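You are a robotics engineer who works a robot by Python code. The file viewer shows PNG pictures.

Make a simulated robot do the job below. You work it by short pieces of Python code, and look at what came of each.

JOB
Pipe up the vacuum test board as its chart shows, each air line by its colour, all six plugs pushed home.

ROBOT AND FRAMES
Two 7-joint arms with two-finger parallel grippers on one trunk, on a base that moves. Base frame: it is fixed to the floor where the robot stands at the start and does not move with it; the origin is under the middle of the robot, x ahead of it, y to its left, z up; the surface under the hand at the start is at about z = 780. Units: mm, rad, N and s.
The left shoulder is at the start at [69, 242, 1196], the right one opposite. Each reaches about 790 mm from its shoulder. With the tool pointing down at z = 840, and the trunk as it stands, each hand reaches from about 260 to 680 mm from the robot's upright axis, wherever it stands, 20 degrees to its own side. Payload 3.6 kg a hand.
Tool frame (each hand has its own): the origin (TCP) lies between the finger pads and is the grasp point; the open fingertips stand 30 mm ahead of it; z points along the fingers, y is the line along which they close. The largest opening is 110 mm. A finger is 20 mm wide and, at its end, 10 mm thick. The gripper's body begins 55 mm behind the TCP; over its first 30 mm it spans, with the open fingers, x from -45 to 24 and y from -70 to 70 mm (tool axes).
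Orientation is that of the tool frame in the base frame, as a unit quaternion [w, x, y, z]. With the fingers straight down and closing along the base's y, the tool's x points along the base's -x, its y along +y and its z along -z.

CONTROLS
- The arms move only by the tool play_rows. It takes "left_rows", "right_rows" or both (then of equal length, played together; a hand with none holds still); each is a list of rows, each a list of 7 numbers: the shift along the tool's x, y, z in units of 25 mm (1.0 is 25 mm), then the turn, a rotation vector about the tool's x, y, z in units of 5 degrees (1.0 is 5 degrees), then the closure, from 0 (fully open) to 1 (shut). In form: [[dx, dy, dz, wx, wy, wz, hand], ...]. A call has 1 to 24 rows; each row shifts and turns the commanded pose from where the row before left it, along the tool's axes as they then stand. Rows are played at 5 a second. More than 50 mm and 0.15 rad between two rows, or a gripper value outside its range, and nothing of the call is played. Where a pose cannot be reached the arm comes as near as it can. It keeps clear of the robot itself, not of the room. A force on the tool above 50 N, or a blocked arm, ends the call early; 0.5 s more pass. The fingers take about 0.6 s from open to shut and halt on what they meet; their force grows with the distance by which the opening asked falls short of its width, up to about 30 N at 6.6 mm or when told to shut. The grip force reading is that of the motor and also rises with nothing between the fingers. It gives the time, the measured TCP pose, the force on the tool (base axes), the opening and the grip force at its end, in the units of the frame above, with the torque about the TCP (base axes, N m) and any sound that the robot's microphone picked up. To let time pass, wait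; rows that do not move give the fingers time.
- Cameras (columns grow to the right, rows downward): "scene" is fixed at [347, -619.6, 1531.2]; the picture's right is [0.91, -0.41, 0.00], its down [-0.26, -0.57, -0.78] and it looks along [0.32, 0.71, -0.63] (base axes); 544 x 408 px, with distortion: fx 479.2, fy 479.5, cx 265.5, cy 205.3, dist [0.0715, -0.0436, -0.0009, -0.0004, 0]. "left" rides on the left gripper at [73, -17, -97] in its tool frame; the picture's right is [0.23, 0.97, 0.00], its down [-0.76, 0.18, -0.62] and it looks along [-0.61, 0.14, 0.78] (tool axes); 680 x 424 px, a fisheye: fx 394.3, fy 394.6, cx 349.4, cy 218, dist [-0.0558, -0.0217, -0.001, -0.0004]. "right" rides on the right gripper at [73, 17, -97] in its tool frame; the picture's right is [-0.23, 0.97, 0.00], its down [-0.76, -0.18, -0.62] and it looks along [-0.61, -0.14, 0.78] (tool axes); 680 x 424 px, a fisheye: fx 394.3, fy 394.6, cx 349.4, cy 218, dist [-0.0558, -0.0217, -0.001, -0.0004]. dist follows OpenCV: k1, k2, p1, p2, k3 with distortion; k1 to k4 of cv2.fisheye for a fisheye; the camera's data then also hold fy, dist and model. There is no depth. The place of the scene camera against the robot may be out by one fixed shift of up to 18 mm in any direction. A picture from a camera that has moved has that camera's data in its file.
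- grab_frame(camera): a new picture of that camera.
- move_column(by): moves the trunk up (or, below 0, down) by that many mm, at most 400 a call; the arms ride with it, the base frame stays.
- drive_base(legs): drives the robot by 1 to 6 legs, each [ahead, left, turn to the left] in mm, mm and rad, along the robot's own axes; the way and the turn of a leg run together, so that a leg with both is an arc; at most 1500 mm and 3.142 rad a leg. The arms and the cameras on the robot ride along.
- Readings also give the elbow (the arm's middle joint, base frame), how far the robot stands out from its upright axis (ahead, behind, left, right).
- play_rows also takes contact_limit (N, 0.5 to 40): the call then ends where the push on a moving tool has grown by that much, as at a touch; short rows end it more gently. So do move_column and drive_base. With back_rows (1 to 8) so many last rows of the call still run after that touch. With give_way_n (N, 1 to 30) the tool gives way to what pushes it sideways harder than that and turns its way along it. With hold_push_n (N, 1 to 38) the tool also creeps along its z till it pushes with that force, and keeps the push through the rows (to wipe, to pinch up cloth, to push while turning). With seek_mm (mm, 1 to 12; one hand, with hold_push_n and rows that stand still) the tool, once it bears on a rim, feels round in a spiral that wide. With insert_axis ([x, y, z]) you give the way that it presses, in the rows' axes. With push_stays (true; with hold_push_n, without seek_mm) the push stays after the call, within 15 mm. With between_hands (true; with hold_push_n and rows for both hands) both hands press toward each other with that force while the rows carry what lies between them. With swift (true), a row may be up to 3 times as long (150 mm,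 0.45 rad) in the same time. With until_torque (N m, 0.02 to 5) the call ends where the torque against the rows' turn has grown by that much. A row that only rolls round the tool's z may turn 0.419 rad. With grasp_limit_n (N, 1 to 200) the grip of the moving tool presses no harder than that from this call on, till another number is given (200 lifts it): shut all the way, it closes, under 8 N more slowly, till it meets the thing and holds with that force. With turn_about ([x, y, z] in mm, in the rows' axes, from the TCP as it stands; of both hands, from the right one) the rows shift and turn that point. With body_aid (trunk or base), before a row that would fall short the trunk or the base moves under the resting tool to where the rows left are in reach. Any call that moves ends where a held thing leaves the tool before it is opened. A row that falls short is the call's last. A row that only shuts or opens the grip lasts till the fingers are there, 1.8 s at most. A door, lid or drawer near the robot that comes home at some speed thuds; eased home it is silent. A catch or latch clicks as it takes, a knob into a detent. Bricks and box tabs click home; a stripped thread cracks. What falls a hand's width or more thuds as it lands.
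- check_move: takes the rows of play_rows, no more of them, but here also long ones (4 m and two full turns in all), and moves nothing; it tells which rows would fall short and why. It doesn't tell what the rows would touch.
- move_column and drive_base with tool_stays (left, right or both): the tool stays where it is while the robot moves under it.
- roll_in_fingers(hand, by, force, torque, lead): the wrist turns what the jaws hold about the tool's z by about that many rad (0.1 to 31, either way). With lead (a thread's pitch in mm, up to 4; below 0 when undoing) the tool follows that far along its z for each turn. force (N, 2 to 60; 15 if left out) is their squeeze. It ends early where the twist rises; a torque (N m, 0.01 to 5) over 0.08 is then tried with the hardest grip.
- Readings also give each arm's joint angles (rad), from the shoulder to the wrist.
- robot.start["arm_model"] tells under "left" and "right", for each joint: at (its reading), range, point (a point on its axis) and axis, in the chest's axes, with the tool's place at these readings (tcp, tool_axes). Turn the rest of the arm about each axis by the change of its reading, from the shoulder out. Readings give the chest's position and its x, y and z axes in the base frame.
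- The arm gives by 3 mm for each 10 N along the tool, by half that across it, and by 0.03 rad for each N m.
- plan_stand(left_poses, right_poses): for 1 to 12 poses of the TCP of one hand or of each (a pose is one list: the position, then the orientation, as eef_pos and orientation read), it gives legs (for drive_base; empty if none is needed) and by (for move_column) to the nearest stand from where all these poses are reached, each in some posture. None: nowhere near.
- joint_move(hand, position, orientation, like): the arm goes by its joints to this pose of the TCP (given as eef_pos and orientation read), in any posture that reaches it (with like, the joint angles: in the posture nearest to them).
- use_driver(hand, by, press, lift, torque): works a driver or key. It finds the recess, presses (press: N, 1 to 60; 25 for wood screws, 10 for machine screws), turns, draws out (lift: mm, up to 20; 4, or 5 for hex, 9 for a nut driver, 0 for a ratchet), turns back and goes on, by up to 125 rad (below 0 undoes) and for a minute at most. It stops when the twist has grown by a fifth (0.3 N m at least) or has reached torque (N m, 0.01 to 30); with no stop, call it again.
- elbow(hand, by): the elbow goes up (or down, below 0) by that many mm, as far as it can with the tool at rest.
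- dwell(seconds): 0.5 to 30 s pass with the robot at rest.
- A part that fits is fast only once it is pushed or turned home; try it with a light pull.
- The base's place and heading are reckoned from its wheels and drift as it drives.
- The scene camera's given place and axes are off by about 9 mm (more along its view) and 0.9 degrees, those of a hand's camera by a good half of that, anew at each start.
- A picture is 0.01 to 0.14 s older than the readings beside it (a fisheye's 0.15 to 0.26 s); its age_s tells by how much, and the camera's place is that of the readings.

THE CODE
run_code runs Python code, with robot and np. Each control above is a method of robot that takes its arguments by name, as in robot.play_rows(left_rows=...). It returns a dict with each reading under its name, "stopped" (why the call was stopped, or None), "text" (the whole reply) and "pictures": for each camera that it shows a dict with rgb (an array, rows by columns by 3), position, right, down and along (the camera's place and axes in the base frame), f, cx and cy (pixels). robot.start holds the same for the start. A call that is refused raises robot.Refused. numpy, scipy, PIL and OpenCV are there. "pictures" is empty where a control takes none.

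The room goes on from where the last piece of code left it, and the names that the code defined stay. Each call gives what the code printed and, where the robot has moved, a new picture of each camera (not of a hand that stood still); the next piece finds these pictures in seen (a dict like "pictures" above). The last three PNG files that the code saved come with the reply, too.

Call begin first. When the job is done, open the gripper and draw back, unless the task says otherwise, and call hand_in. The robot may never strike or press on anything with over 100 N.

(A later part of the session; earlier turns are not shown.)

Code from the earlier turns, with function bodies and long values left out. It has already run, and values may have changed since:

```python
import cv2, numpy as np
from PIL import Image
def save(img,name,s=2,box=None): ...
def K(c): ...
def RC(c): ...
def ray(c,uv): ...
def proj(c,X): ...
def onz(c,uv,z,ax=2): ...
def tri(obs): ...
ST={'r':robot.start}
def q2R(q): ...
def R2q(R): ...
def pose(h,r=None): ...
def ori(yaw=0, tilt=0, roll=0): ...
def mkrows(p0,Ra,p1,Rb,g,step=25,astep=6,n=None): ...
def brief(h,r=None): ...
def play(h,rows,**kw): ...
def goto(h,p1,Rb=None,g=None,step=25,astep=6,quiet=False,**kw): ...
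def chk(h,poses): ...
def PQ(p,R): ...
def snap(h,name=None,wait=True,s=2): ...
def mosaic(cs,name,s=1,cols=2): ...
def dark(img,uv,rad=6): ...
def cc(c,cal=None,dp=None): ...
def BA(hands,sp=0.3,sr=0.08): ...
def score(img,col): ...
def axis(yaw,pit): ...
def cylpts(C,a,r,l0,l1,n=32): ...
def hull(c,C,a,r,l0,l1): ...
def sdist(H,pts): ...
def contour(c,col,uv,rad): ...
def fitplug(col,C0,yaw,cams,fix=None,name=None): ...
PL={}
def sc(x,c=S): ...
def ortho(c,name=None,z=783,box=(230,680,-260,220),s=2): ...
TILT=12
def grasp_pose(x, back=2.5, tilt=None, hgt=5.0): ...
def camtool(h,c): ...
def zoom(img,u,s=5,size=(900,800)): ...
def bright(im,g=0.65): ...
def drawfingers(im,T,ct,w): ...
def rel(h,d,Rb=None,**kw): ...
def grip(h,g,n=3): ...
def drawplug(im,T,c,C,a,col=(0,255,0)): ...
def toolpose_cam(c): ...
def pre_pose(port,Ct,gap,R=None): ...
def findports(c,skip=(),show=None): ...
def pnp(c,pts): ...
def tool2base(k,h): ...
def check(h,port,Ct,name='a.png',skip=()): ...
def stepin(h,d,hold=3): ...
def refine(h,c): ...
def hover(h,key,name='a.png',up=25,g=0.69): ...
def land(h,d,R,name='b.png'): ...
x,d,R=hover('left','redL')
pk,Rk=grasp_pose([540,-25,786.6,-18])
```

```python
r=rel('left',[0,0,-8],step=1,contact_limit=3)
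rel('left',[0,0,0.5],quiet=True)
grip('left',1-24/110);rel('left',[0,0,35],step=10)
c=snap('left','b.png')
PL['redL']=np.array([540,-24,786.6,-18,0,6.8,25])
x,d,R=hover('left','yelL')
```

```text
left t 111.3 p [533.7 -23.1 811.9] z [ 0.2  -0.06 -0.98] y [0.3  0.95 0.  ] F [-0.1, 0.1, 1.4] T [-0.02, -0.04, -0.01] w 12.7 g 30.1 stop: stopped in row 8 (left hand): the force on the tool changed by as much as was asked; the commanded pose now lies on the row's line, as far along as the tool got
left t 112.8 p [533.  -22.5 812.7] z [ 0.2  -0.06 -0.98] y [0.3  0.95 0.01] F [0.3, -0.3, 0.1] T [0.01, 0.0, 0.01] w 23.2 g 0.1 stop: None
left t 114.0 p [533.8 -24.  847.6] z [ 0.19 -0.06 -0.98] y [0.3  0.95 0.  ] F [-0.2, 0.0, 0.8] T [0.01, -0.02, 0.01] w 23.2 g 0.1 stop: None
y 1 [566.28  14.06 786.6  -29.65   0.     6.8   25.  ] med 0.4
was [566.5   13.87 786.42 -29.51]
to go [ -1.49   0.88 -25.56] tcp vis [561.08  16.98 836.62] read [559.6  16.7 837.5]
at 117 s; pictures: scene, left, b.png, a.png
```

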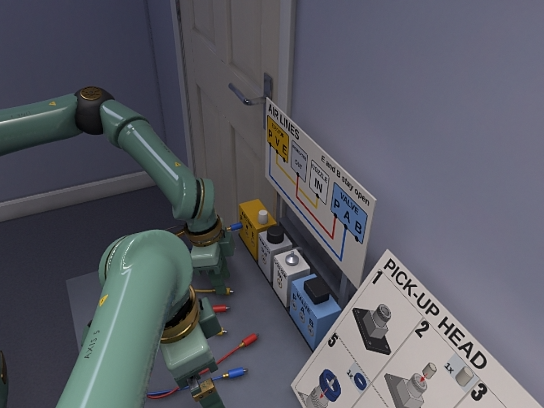

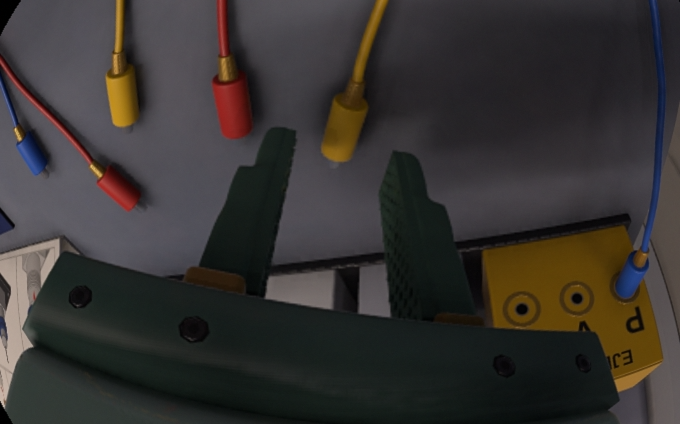

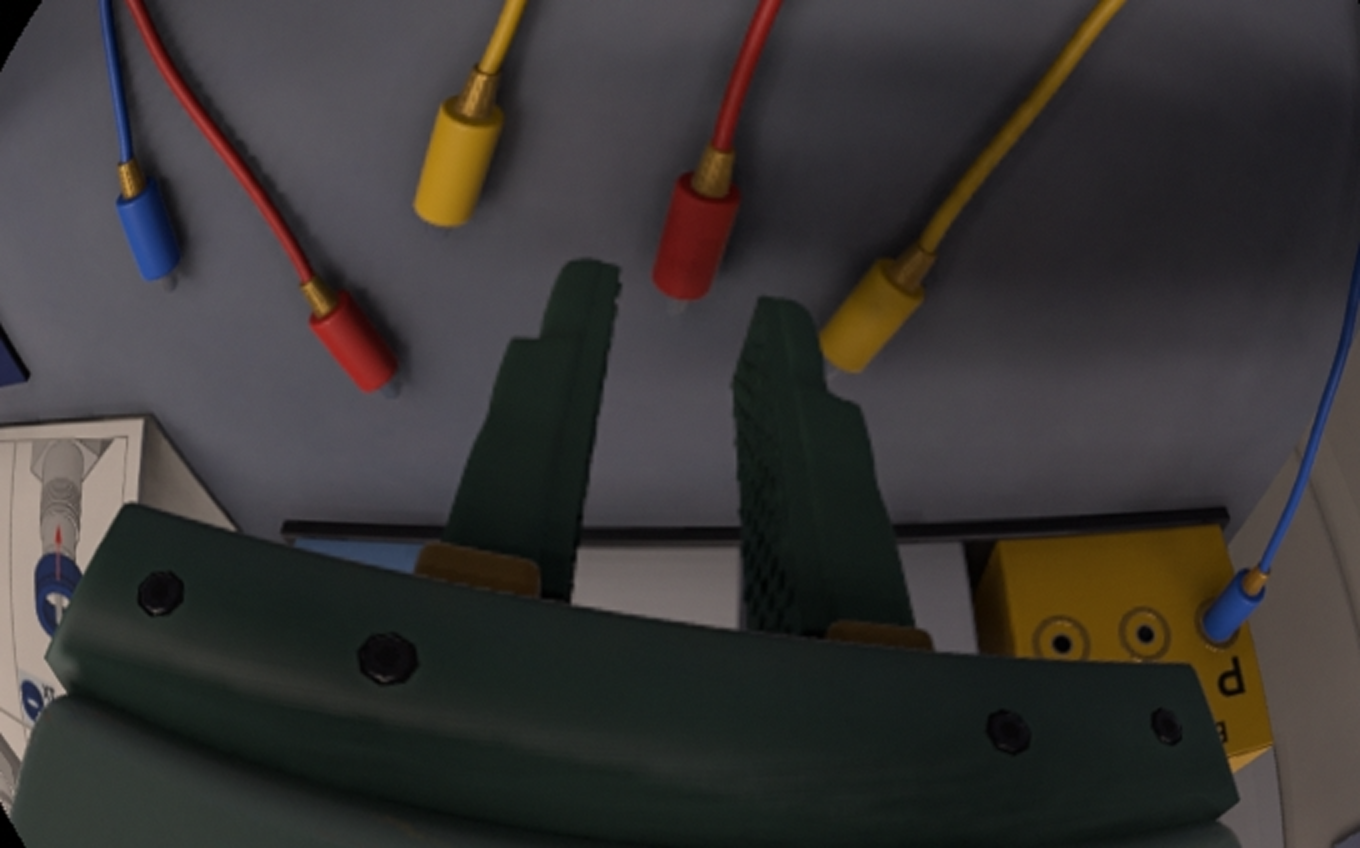

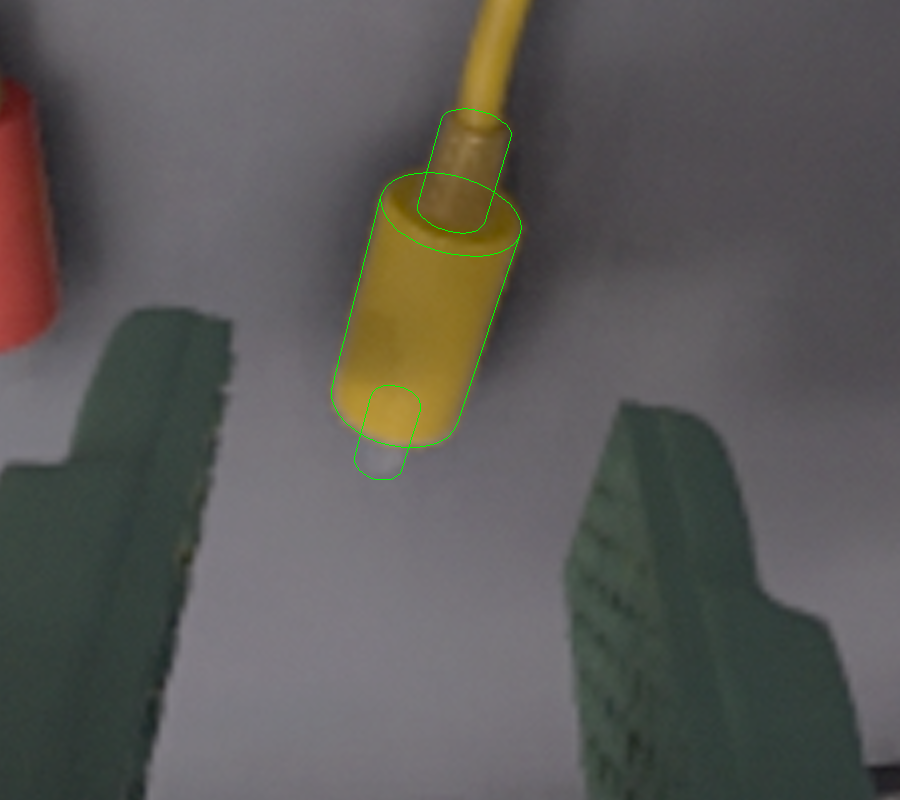

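```python
YMID={'left':-0.3,'right':0.0}
def take(h,key,x,d,R):
    c=land(h,d,R,'b.png');k=refine(h,c)
    xt=fitplug(key[0],x[:3],x[3],[k],fix={2:786.6,4:0,5:6.8,6:25})
    pt,Rt=tool2base(k,h);C=Rt.T@(xt[:3]-pt);print('in tool at touch',C,Rt.T@axis(xt[3],0),'tcp',pt)
    rel(h,[0,0,0.7],quiet=True);grip(h,1.0);c0=snap(h);k=refine(h,c0);pt,Rt=tool2base(k,h);print('in tool at grip',Rt.T@(xt[:3]-pt))
    rel(h,[0,0,45],step=10)
    return np.array([C[0],YMID[h],26.8])
def approach(h,port,Ct,name='a.png',skip=()):
    p,R=pre_pose(port,Ct,35);goto(h,p,R,step=8,astep=3)
    p,R=pre_pose(port,Ct,12);goto(h,p,R,step=6,quiet=True)
    return check(h,port,Ct,name,skip)
Ct=take('left','yelL',x,d,R);print(Ct)
e,c=approach('left','V',Ct,skip=('P',))
```

```text
left t 120.0 p [559.1  19.  812.4] z [ 0.18 -0.1  -0.98] y [0.49 0.87 0.  ] F [-0.3, 0.0, 0.0] T [-0.02, -0.01, 0.01] w 33.8 g 0.0 stop: stopped in row 8 (left hand): the force on the tool changed by as much as was asked; the commanded pose now lies on the row's line, as far along as the tool got
y 1 [567.43  14.06 786.6  -30.44   0.     6.8   25.  ] med 1.32
in tool at touch [-3.89 -0.11 26.69] [-0.98 -0.01  0.21] tcp [559.3   18.84 811.87]
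left t 121.8 p [558.8  19.3 812.7] z [ 0.18 -0.1  -0.98] y [0.49 0.87 0.  ] F [0.2, 0.9, 0.0] T [0.0, 0.02, 0.02] w 12.6 g 30.6 stop: None
in tool at grip [-4.28 -0.21 27.11]
left t 123.8 p [558.9  17.5 858.6] z [ 0.19 -0.1  -0.98] y [0.49 0.87 0.  ] F [0.8, 0.8, -0.1] T [0.0, 0.02, -0.01] w 12.6 g 30.3 stop: None
[-3.89 -0.3  26.8 ]
left t 127.0 p [595.7 115.5 853.3] z [ 0.2   0.   -0.98] y [0. 1. 0.] F [0.9, 0.2, -0.7] T [0.01, 0.01, 0.0] w 12.6 g 30.2 stop: None
ports ['IN', 'OUT', 'E'] dp [ 0.39  0.35 -0.23  0.04 -0.    0.06] tcp vis [619.52 114.59 854.75] read [619.3 114.4 854. ]
tip-port [-11.76  -0.27   0.63] axis yaw,pitch [0.02 0.08] F [0.3, -0.8, -0.4]
at 129 s; pictures: scene, left, b.png, a.png
```

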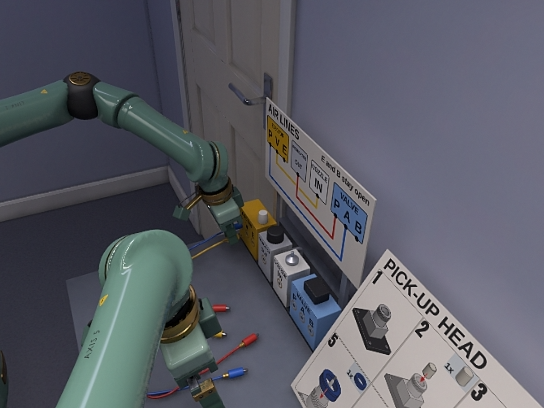

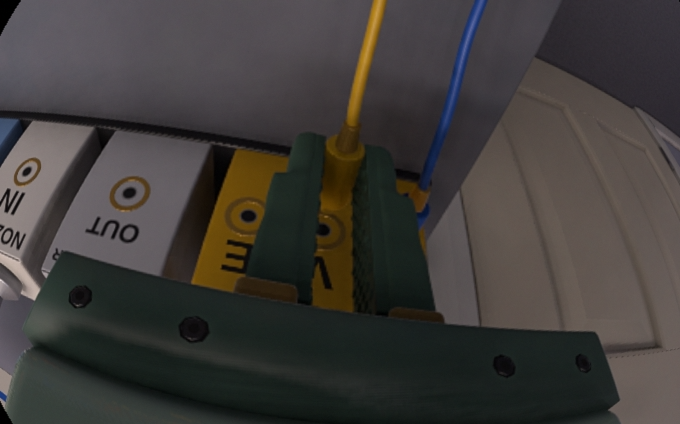

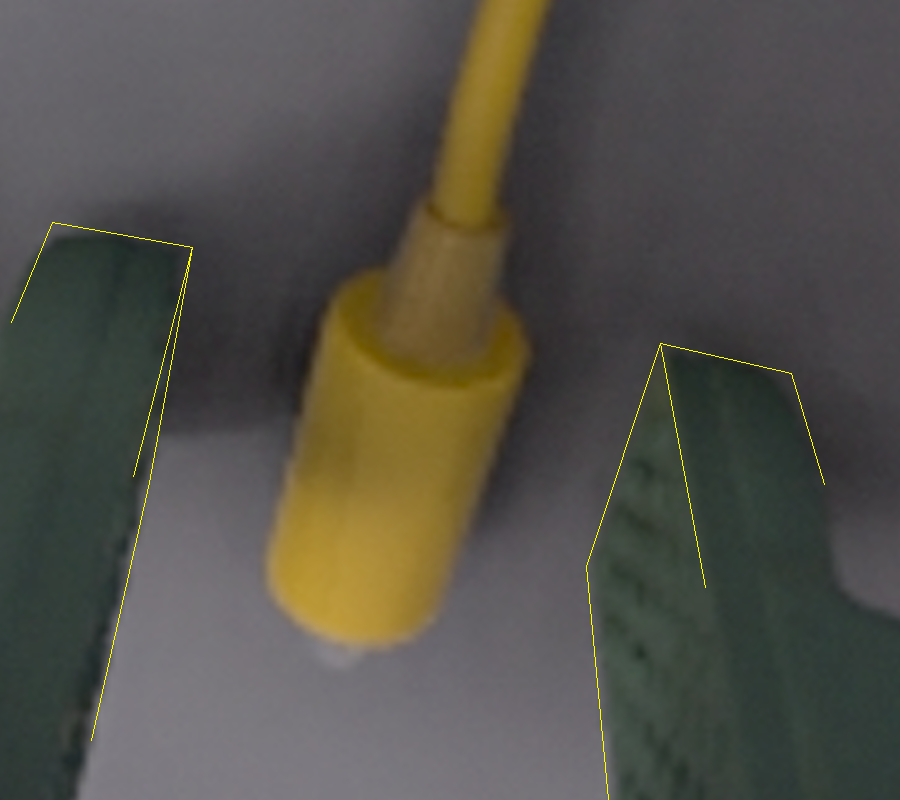

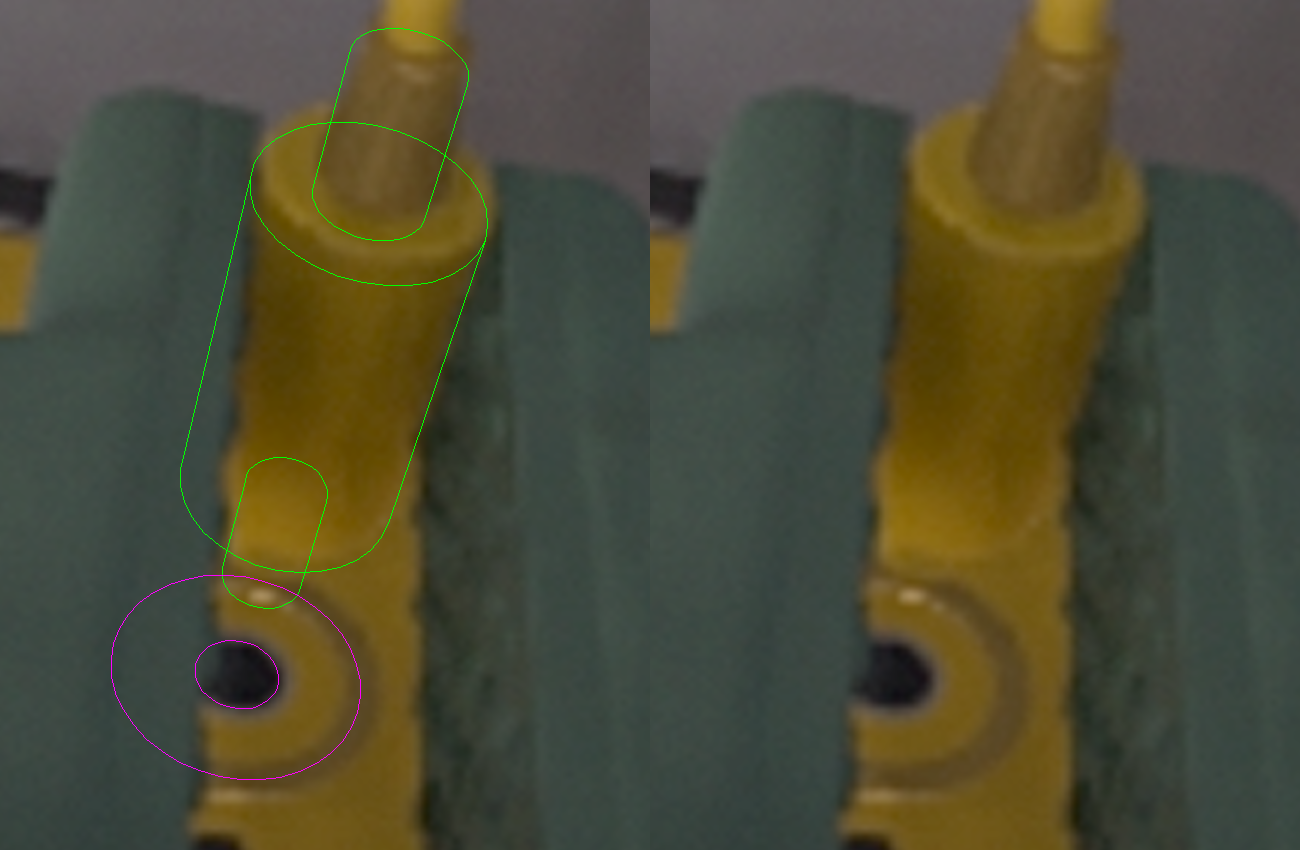

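```python
def align(h,port,Ct,skip=(),gap=3.5):
    e,c=check(h,port,Ct,'a.png',skip)
    stepin(h,[-gap-e[0],-e[1],-e[2]+0.2]);e,c=check(h,port,Ct,'a.png',skip)
    if max(abs(e[1]),abs(e[2]-0.2))>0.5:
        stepin(h,[0,-e[1],-e[2]+0.2]);e,c=check(h,port,Ct,'a.png',skip)
    return e
def push(h,port,Ct,e,skip=()):
    went=e[0];snapd=False;F=np.zeros(3)
    for i in range(28):
        lat=np.array([0,F[1]*0.12 if abs(F[1])>1.5 else 0,F[2]*0.15 if abs(F[2])>1.5 else 0]).clip(-.5,.5)
        F,r=stepin(h,np.array([1,0,0])+lat);went+=1
        snapd|='snap' in r['text']
        if r['stopped'] or (went<3.5 and F[0]<-7) or np.linalg.norm(F)>19:break
    print('snap',snapd);return check(h,port,Ct,'b.png',skip)
Ct=np.array([-2.4,-0.3,26.8])
e=align('left','V',Ct,('P',));e,c=push('left','V',Ct,e,('P','V'))
```

```text
ports ['IN', 'OUT', 'E'] dp [ 0.37  0.41 -0.18  0.04 -0.01  0.07] tcp vis [619.5  114.69 854.8 ] read [619.3 114.5 854. ]
tip-port [-13.23  -0.16   0.37] axis yaw,pitch [0.05 0.08] F [0.2, 0.7, -0.9]
d [ 9.73  0.16 -0.17] p [629.1, 115.8, 854.2] F [ 0.    0.06 -0.03] T [0.0, 0.04, 0.0] w 12.6  
ports ['IN', 'OUT', 'E', 'V'] dp [-0.4  -1.55 -0.4  -0.09  0.04  0.06] tcp vis [629.08 114.58 854.21] read [628.9 115.7 854.2]
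tip-port [-3.67 -0.33 -0.24] axis yaw,pitch [0.02 0.04] F [-0.1, -0.5, 0.4]
d [1. 0. 0.] p [629.7, 115.6, 854.2] F [ 0.07  0.17 -0.29] T [-0.01, -0.01, 0.01] w 12.6  
d [1. 0. 0.] p [633.2, 115.6, 853.9] F [-0.42 -0.19  0.77] T [-0.01, -0.01, 0.01] w 12.6  
d [1. 0. 0.] p [633.6, 115.6, 853.8] F [-1.07  0.53  1.59] T [0.03, -0.08, 0.02] w 12.6  
d [1.   0.   0.24] p [631.9, 115.0, 853.6] F [-2.47  1.54  1.64] T [0.06, 0.02, 0.05] w 12.6  
d [1.   0.18 0.25] p [632.4, 115.2, 854.6] F [-3.12  0.52  1.6 ] T [0.04, 0.0, -0.02] w 12.6  
d [1.   0.   0.24] p [632.6, 115.1, 854.7] F [-2.89  1.48 -0.28] T [0.04, 0.06, 0.05] w 12.6  
d [1. 0. 0.] p [634.5, 116.3, 854.5] F [-5.06  1.26 -0.64] T [0.03, 0.15, 0.02] w 12.6  
d [1. 0. 0.] p [635.3, 114.8, 853.9] F [-5.57  1.28  1.42] T [0.05, 0.11, -0.01] w 12.6  
d [1. 0. 0.] p [635.7, 114.8, 854.0] F [-6.5   1.   -0.09] T [-0.01, 0.16, 0.0] w 12.6  
d [1. 0. 0.] p [636.0, 116.2, 854.3] F [-8.32  2.45  1.81] T [0.07, 0.16, 0.06] w 12.6  
d [1.   0.29 0.27] p [636.4, 116.3, 854.4] F [-9.98  0.67 -0.1 ] T [0.05, 0.23, 0.04] w 12.6  
d [1. 0. 0.] p [636.4, 114.9, 853.9] F [-11.71   1.37   0.15] T [0.02, 0.31, 0.0] w 12.6  
d [1. 0. 0.] p [638.9, 115.9, 854.7] F [-8.82  1.45  2.13] T [0.06, 0.18, 0.06] w 12.6  
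d [1.   0.   0.32] p [640.0, 115.8, 853.5] F [-9.36  0.63  0.21] T [0.03, 0.24, 0.0] w 12.6  ['heard: snap']
d [1. 0. 0.] p [640.3, 115.7, 853.5] F [-9.27  1.43 -0.11] T [0.06, 0.2, -0.01] w 12.6  
d [1. 0. 0.] p [640.9, 114.5, 855.8] F [-12.02   1.7    0.48] T [0.01, 0.28, 0.02] w 12.6  
d [1.  0.2 0. ] p [640.9, 114.5, 855.8] F [-12.67   1.9    0.42] T [0.06, 0.33, 0.06] w 12.6  
d [1.   0.23 0.  ] p [641.0, 114.5, 855.9] F [-15.45   1.18   0.55] T [-0.02, 0.4, 0.06] w 12.6  
d [1. 0. 0.] p [641.1, 114.5, 856.0] F [-18.93   2.09   0.96] T [0.02, 0.49, 0.06] w 12.6  
snap True
ports ['IN', 'OUT', 'E'] dp [ 0.12 -0.19  0.56 -0.01 -0.03  0.01] tcp vis [641.43 114.69 855.24] read [641.1 114.4 856. ]
tip-port [ 8.2  -0.13  0.25] axis yaw,pitch [ 0.01 -1.02] F [-18.0, 2.6, 0.0]
at 148 s; pictures: scene, left, a.png, b.png
```

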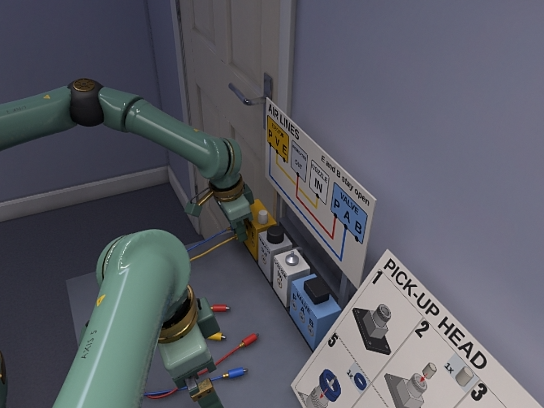

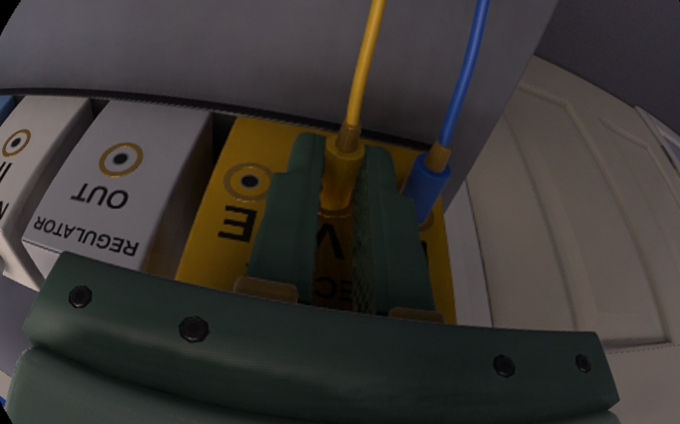

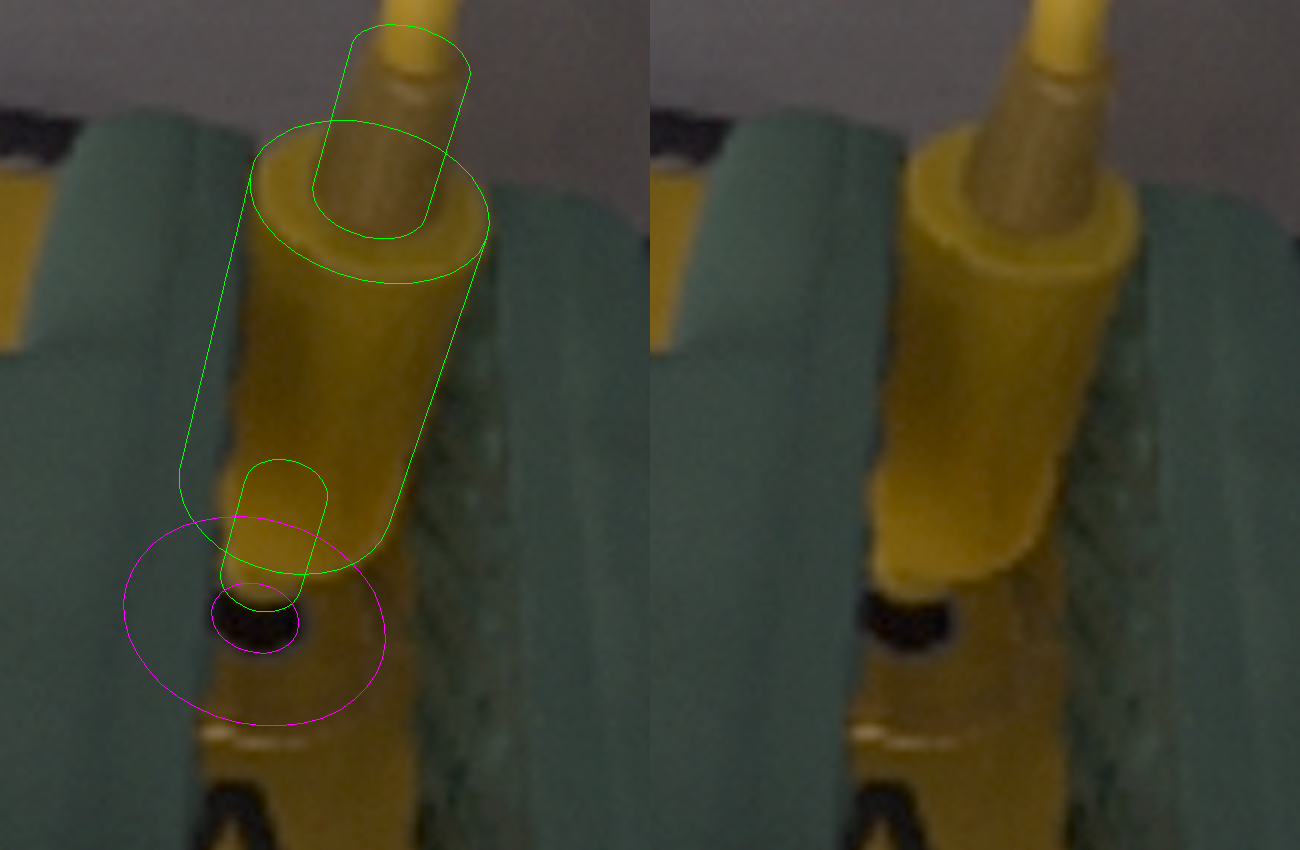

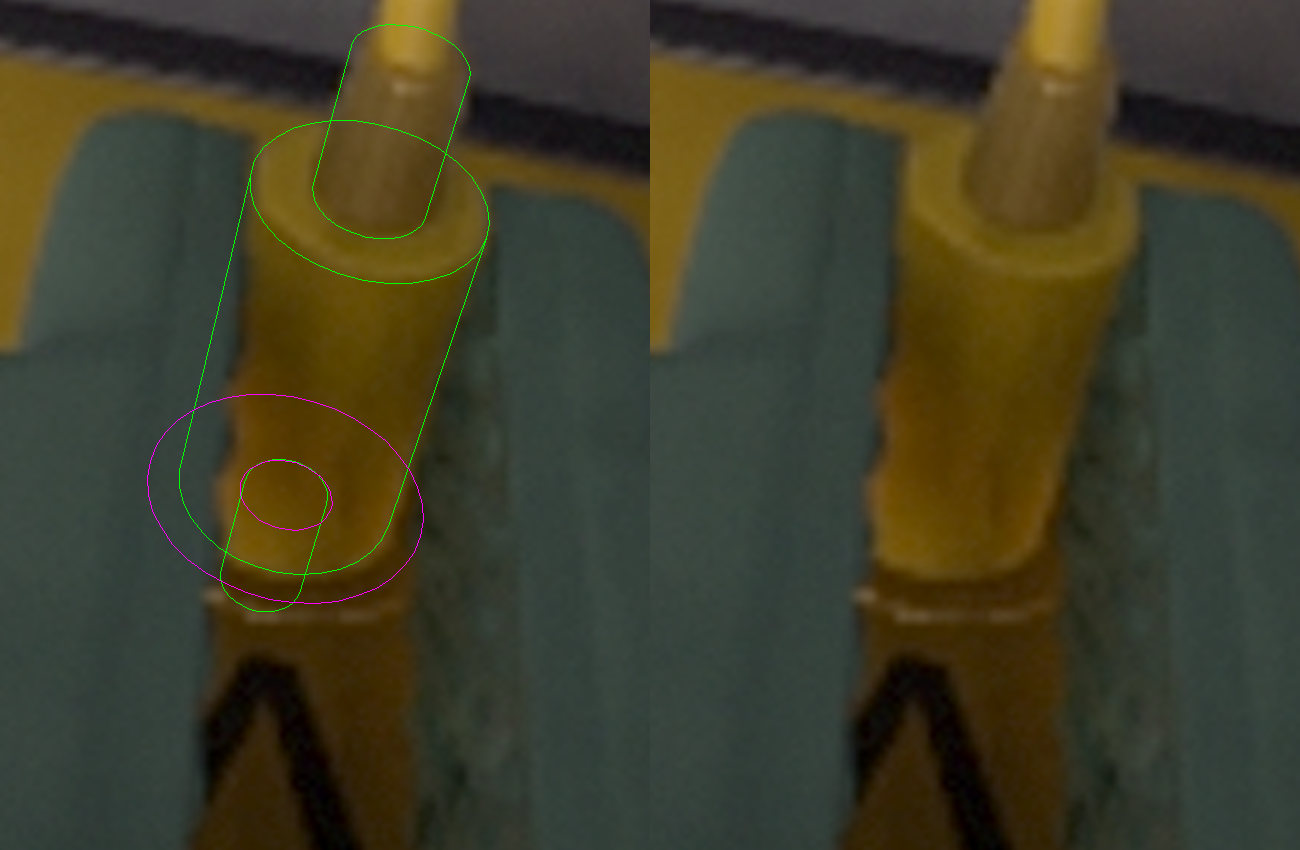

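```python
def finish(h,port,Ct,skip=()):
    F=np.array(ST['r'][h+'_wrist_force'])
    for i in range(14):
        F,r=stepin(h,[-1.5 if F[0]<-6 else -0.7,0,0])
        if F[0]>2.0:break
    e,c=check(h,port,Ct,'b.png',skip)
    stepin(h,[1.5,0,0])
    grip(h,1-20/110)
    r=rel(h,[-8,0,35],step=7,contact_limit=6)
    if not r['stopped']: rel(h,[-30,0,30])
    return snap(h,'c.png')
c=finish('left','V',Ct,('P','V'))
goto('left',(540,0,900),ori(-10,TILT),g=0.69);c=snap('left','b.png')
```

```text
d [-1.5  0.   0. ] p [641.1, 114.5, 855.9] F [-16.29   1.34   0.69] T [0.08, 0.44, 0.07] w 12.6  
d [-1.5  0.   0. ] p [640.9, 114.5, 855.8] F [-9.99  0.8  -0.15] T [0.0, 0.31, 0.03] w 12.6  
d [-1.5  0.   0. ] p [640.9, 114.6, 855.8] F [-7.61 -0.51  0.18] T [-0.03, 0.24, -0.02] w 12.6  
d [-1.5  0.   0. ] p [640.8, 114.5, 855.7] F [-4.67 -0.69 -0.43] T [-0.06, 0.18, 0.05] w 12.6  
d [-0.7  0.   0. ] p [640.7, 114.6, 855.6] F [-2.01 -1.49 -1.24] T [-0.05, 0.14, -0.05] w 12.6  
d [-0.7  0.   0. ] p [640.6, 114.5, 855.5] F [ 1.54 -1.01 -0.64] T [-0.04, 0.03, -0.05] w 12.6  
d [-0.7  0.   0. ] p [640.5, 114.5, 855.5] F [ 1.5  -1.8  -0.99] T [-0.01, 0.05, -0.03] w 12.6  
d [-0.7  0.   0. ] p [640.5, 114.6, 855.5] F [ 4.15 -2.14 -0.85] T [-0.03, -0.07, -0.05] w 12.6  
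ports ['IN', 'OUT', 'E'] dp [-0.29 -0.16 -1.19  0.1   0.05 -0.01] tcp vis [640.89 114.87 854.68] read [640.5 114.6 855.5]
tip-port [ 8.17 -0.1   0.27] axis yaw,pitch [-0.06  0.1 ] F [3.5, -1.7, -0.3]
d [1.5 0.  0. ] p [640.5, 114.6, 855.5] F [ 1.35 -1.61 -0.51] T [-0.05, 0.01, -0.01] w 12.6  
left t 158.1 p [640.7 115.  856.1] z [ 0.21  0.   -0.98] y [0. 1. 0.] F [1.0, 0.4, -0.3] T [0.0, -0.03, 0.01] w 20.5 g 0.1 stop: None
left t 160.1 p [632.4 116.1 890. ] z [ 0.21  0.   -0.98] y [0. 1. 0.] F [1.0, 0.3, -0.7] T [-0.02, -0.04, -0.04] w 20.5 g 0.2 stop: None
left t 160.9 p [602.9 117.4 919.5] z [ 0.21 -0.   -0.98] y [0. 1. 0.] F [-0.2, 0.8, -0.5] T [0.01, 0.01, -0.03] w 20.5 g 0.1 stop: None
left t 163.0 p [539.7  -0.5 899.8] z [ 0.2  -0.03 -0.98] y [0.17 0.98 0.  ] F [-0.1, 0.2, -0.9] T [-0.02, 0.01, -0.04] w 34.3 g 0.1 stop: None
at 163 s; pictures: scene, left, c.png, b.png
```

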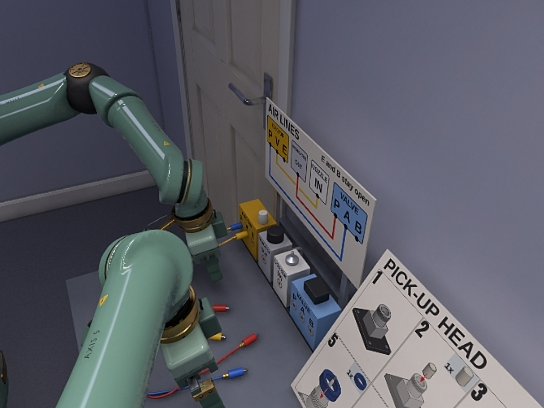

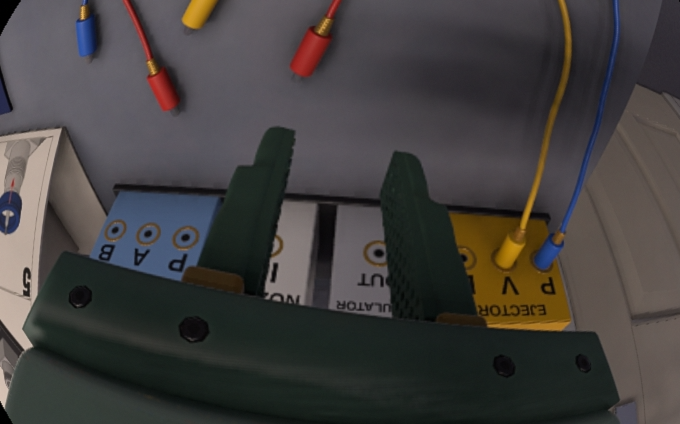

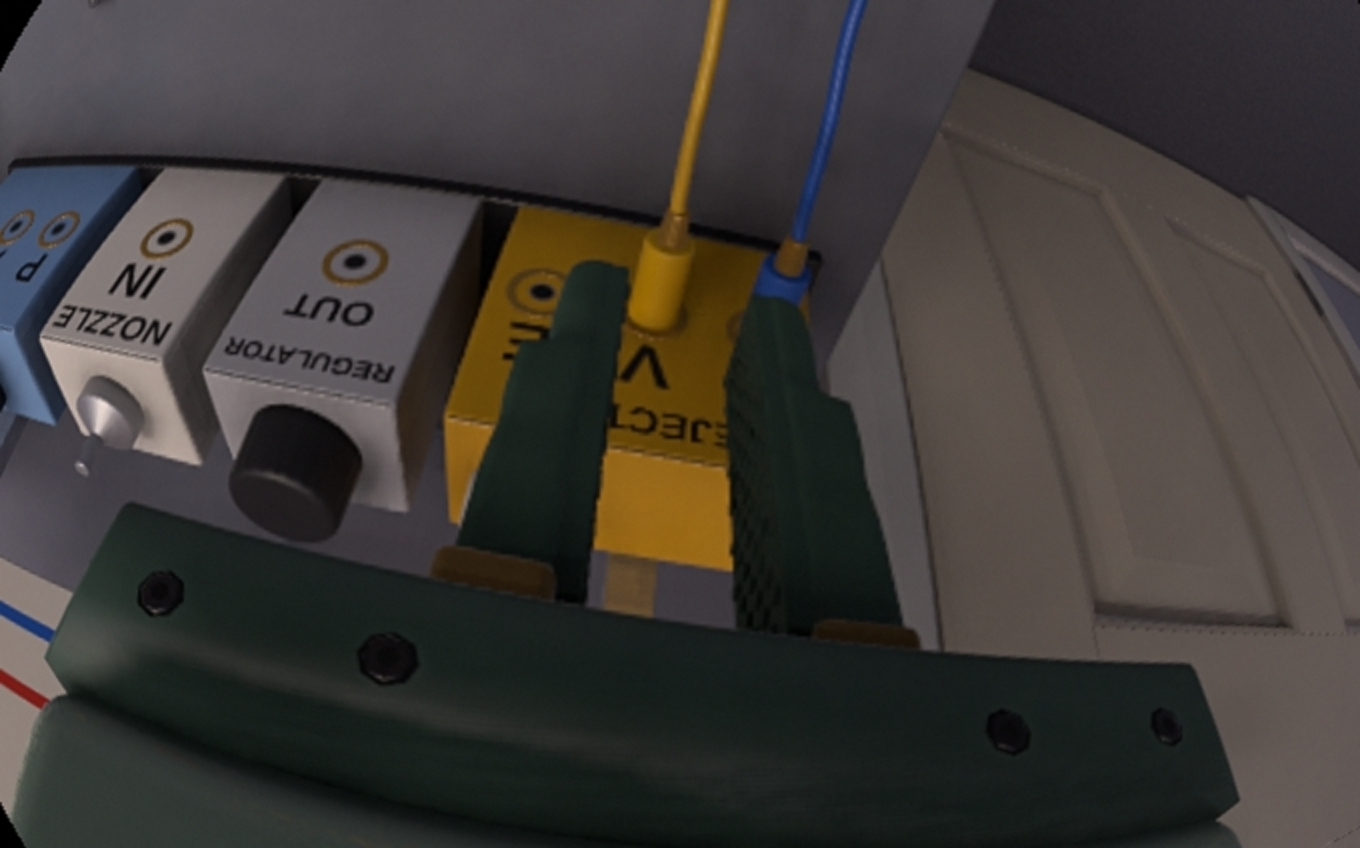

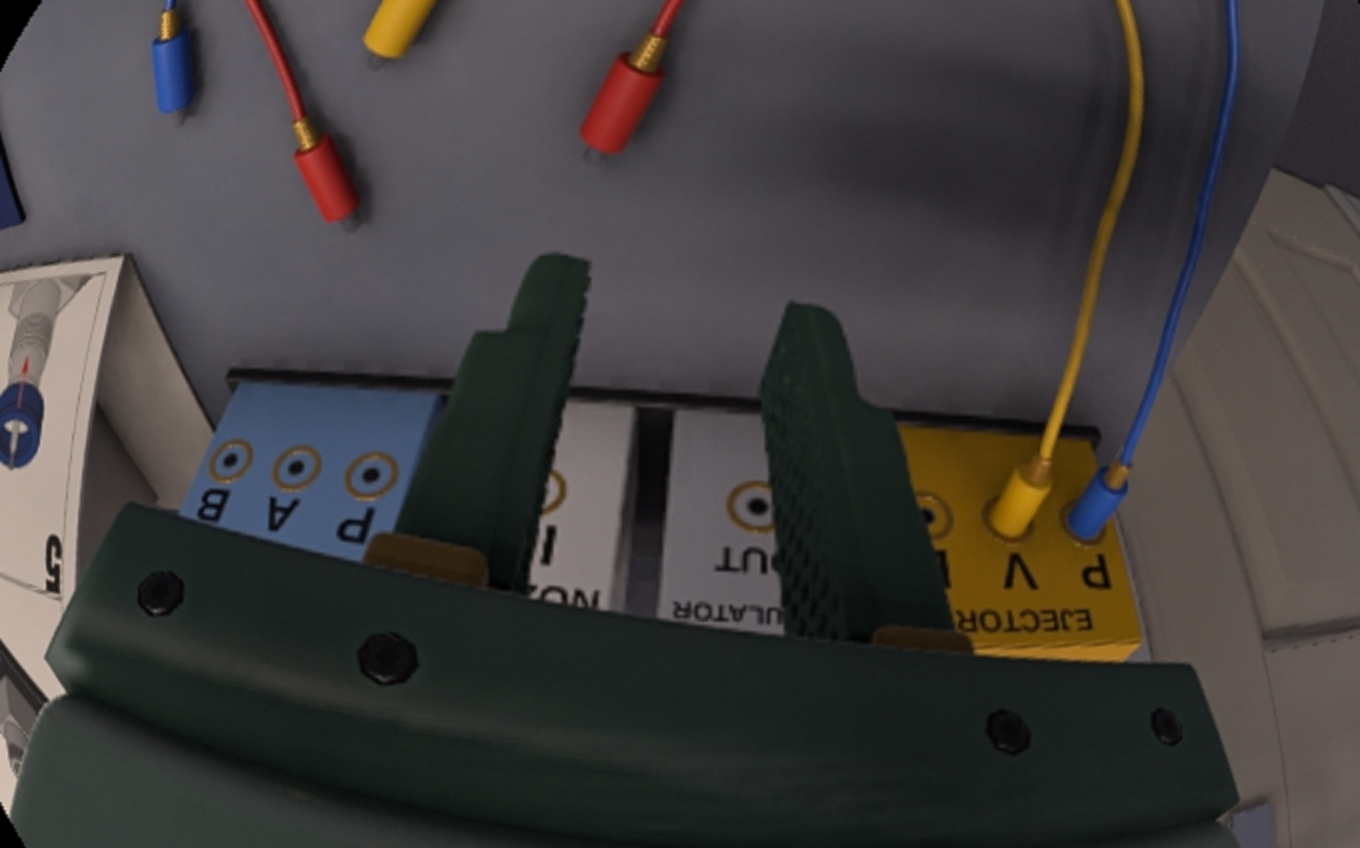

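```python
PL['redL']=fitplug('r',[540,-24,786.6],-20,[cc(c)],fix={2:786.6,4:0,5:6.8,6:25})
x,d,R=hover('left','redL')
```

```text
r 1 [545.61 -23.74 786.6  -24.26   0.     6.8   25.  ] med 0.11
r 1 [544.3  -24.95 786.6  -24.11   0.     6.8   25.  ] med 0.21
was [545.61 -23.74 786.6  -24.26]
to go [ -4.02  -0.7  -27.  ] tcp vis [541.29 -21.1  838.05] read [541.  -21.2 836. ]
at 166 s; pictures: scene, left, a.png
```

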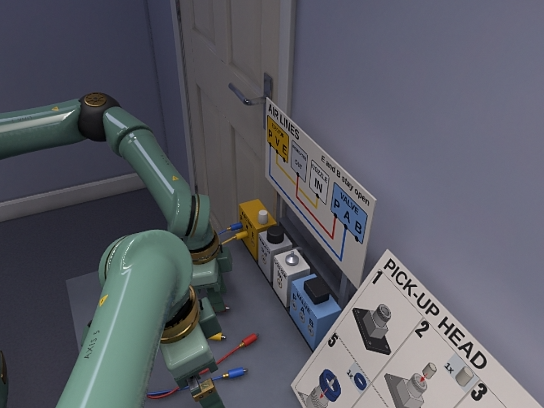

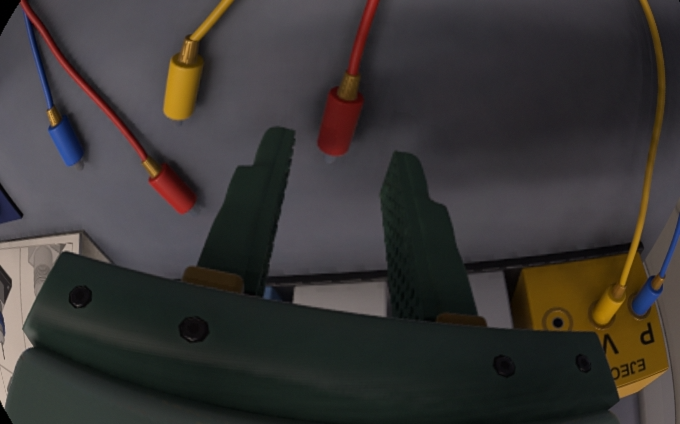

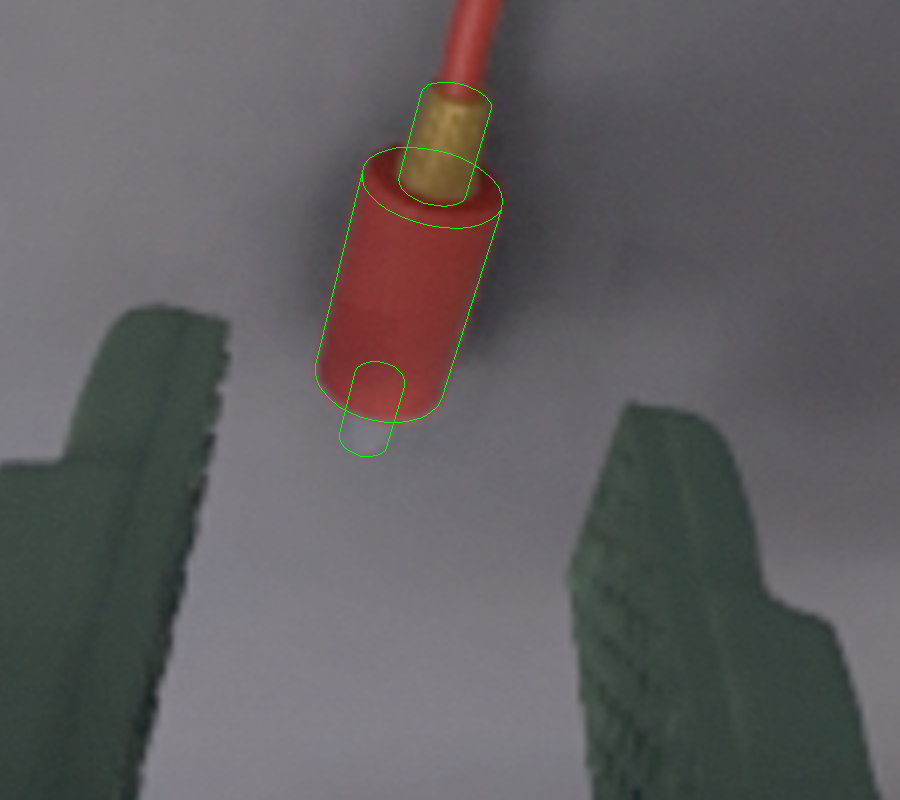

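```python
Ct=take('left','redL',x,d,R);print(Ct)
e,c=approach('left','OUT',Ct,skip=('P','V'))
```

```text
left t 168.8 p [535.5 -20.8 811.6] z [ 0.2  -0.09 -0.98] y [ 0.41  0.91 -0.  ] F [0.7, -0.2, 0.9] T [0.0, 0.03, 0.03] w 34.3 g 0.2 stop: stopped in row 7 (left hand): the force on the tool changed by as much as was asked; the commanded pose now lies on the row's line, as far along as the tool got
r 1 [543.82 -24.17 786.6  -23.97   0.     6.8   25.  ] med 1.09
in tool at touch [-2.87 -0.14 26.41] [-0.98  0.01  0.21] tcp [536.2  -20.57 811.79]
left t 170.7 p [536.5 -21.8 811.9] z [ 0.19 -0.09 -0.98] y [ 0.41  0.91 -0.  ] F [0.4, -0.5, -0.2] T [0.03, -0.01, -0.02] w 12.2 g 30.1 stop: None
in tool at grip [-1.08 -0.31 27.31]
left t 172.7 p [536.8 -21.6 857. ] z [ 0.2  -0.09 -0.98] y [ 0.41  0.91 -0.  ] F [0.1, -0.2, -1.0] T [-0.02, -0.01, 0.02] w 12.2 g 30.4 stop: None
[-2.87 -0.3  26.8 ]
left t 175.1 p [597.7  24.3 854.3] z [ 0.21 -0.   -0.98] y [ 0.  1. -0.] F [0.3, -0.3, 0.7] T [0.0, -0.03, -0.03] w 12.2 g 30.3 stop: None
ports ['A', 'Pv', 'IN', 'E'] dp [-0.27 -0.74 -0.84 -0.    0.05 -0.05] tcp vis [618.88  25.28 854.75] read [619.1  26.2 854.2]
tip-port [-13.45   0.65   0.24] axis yaw,pitch [ 0.3 -0.2] F [-1.0, 0.9, -0.1]
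at 177 s; pictures: scene, left, b.png, a.png
```

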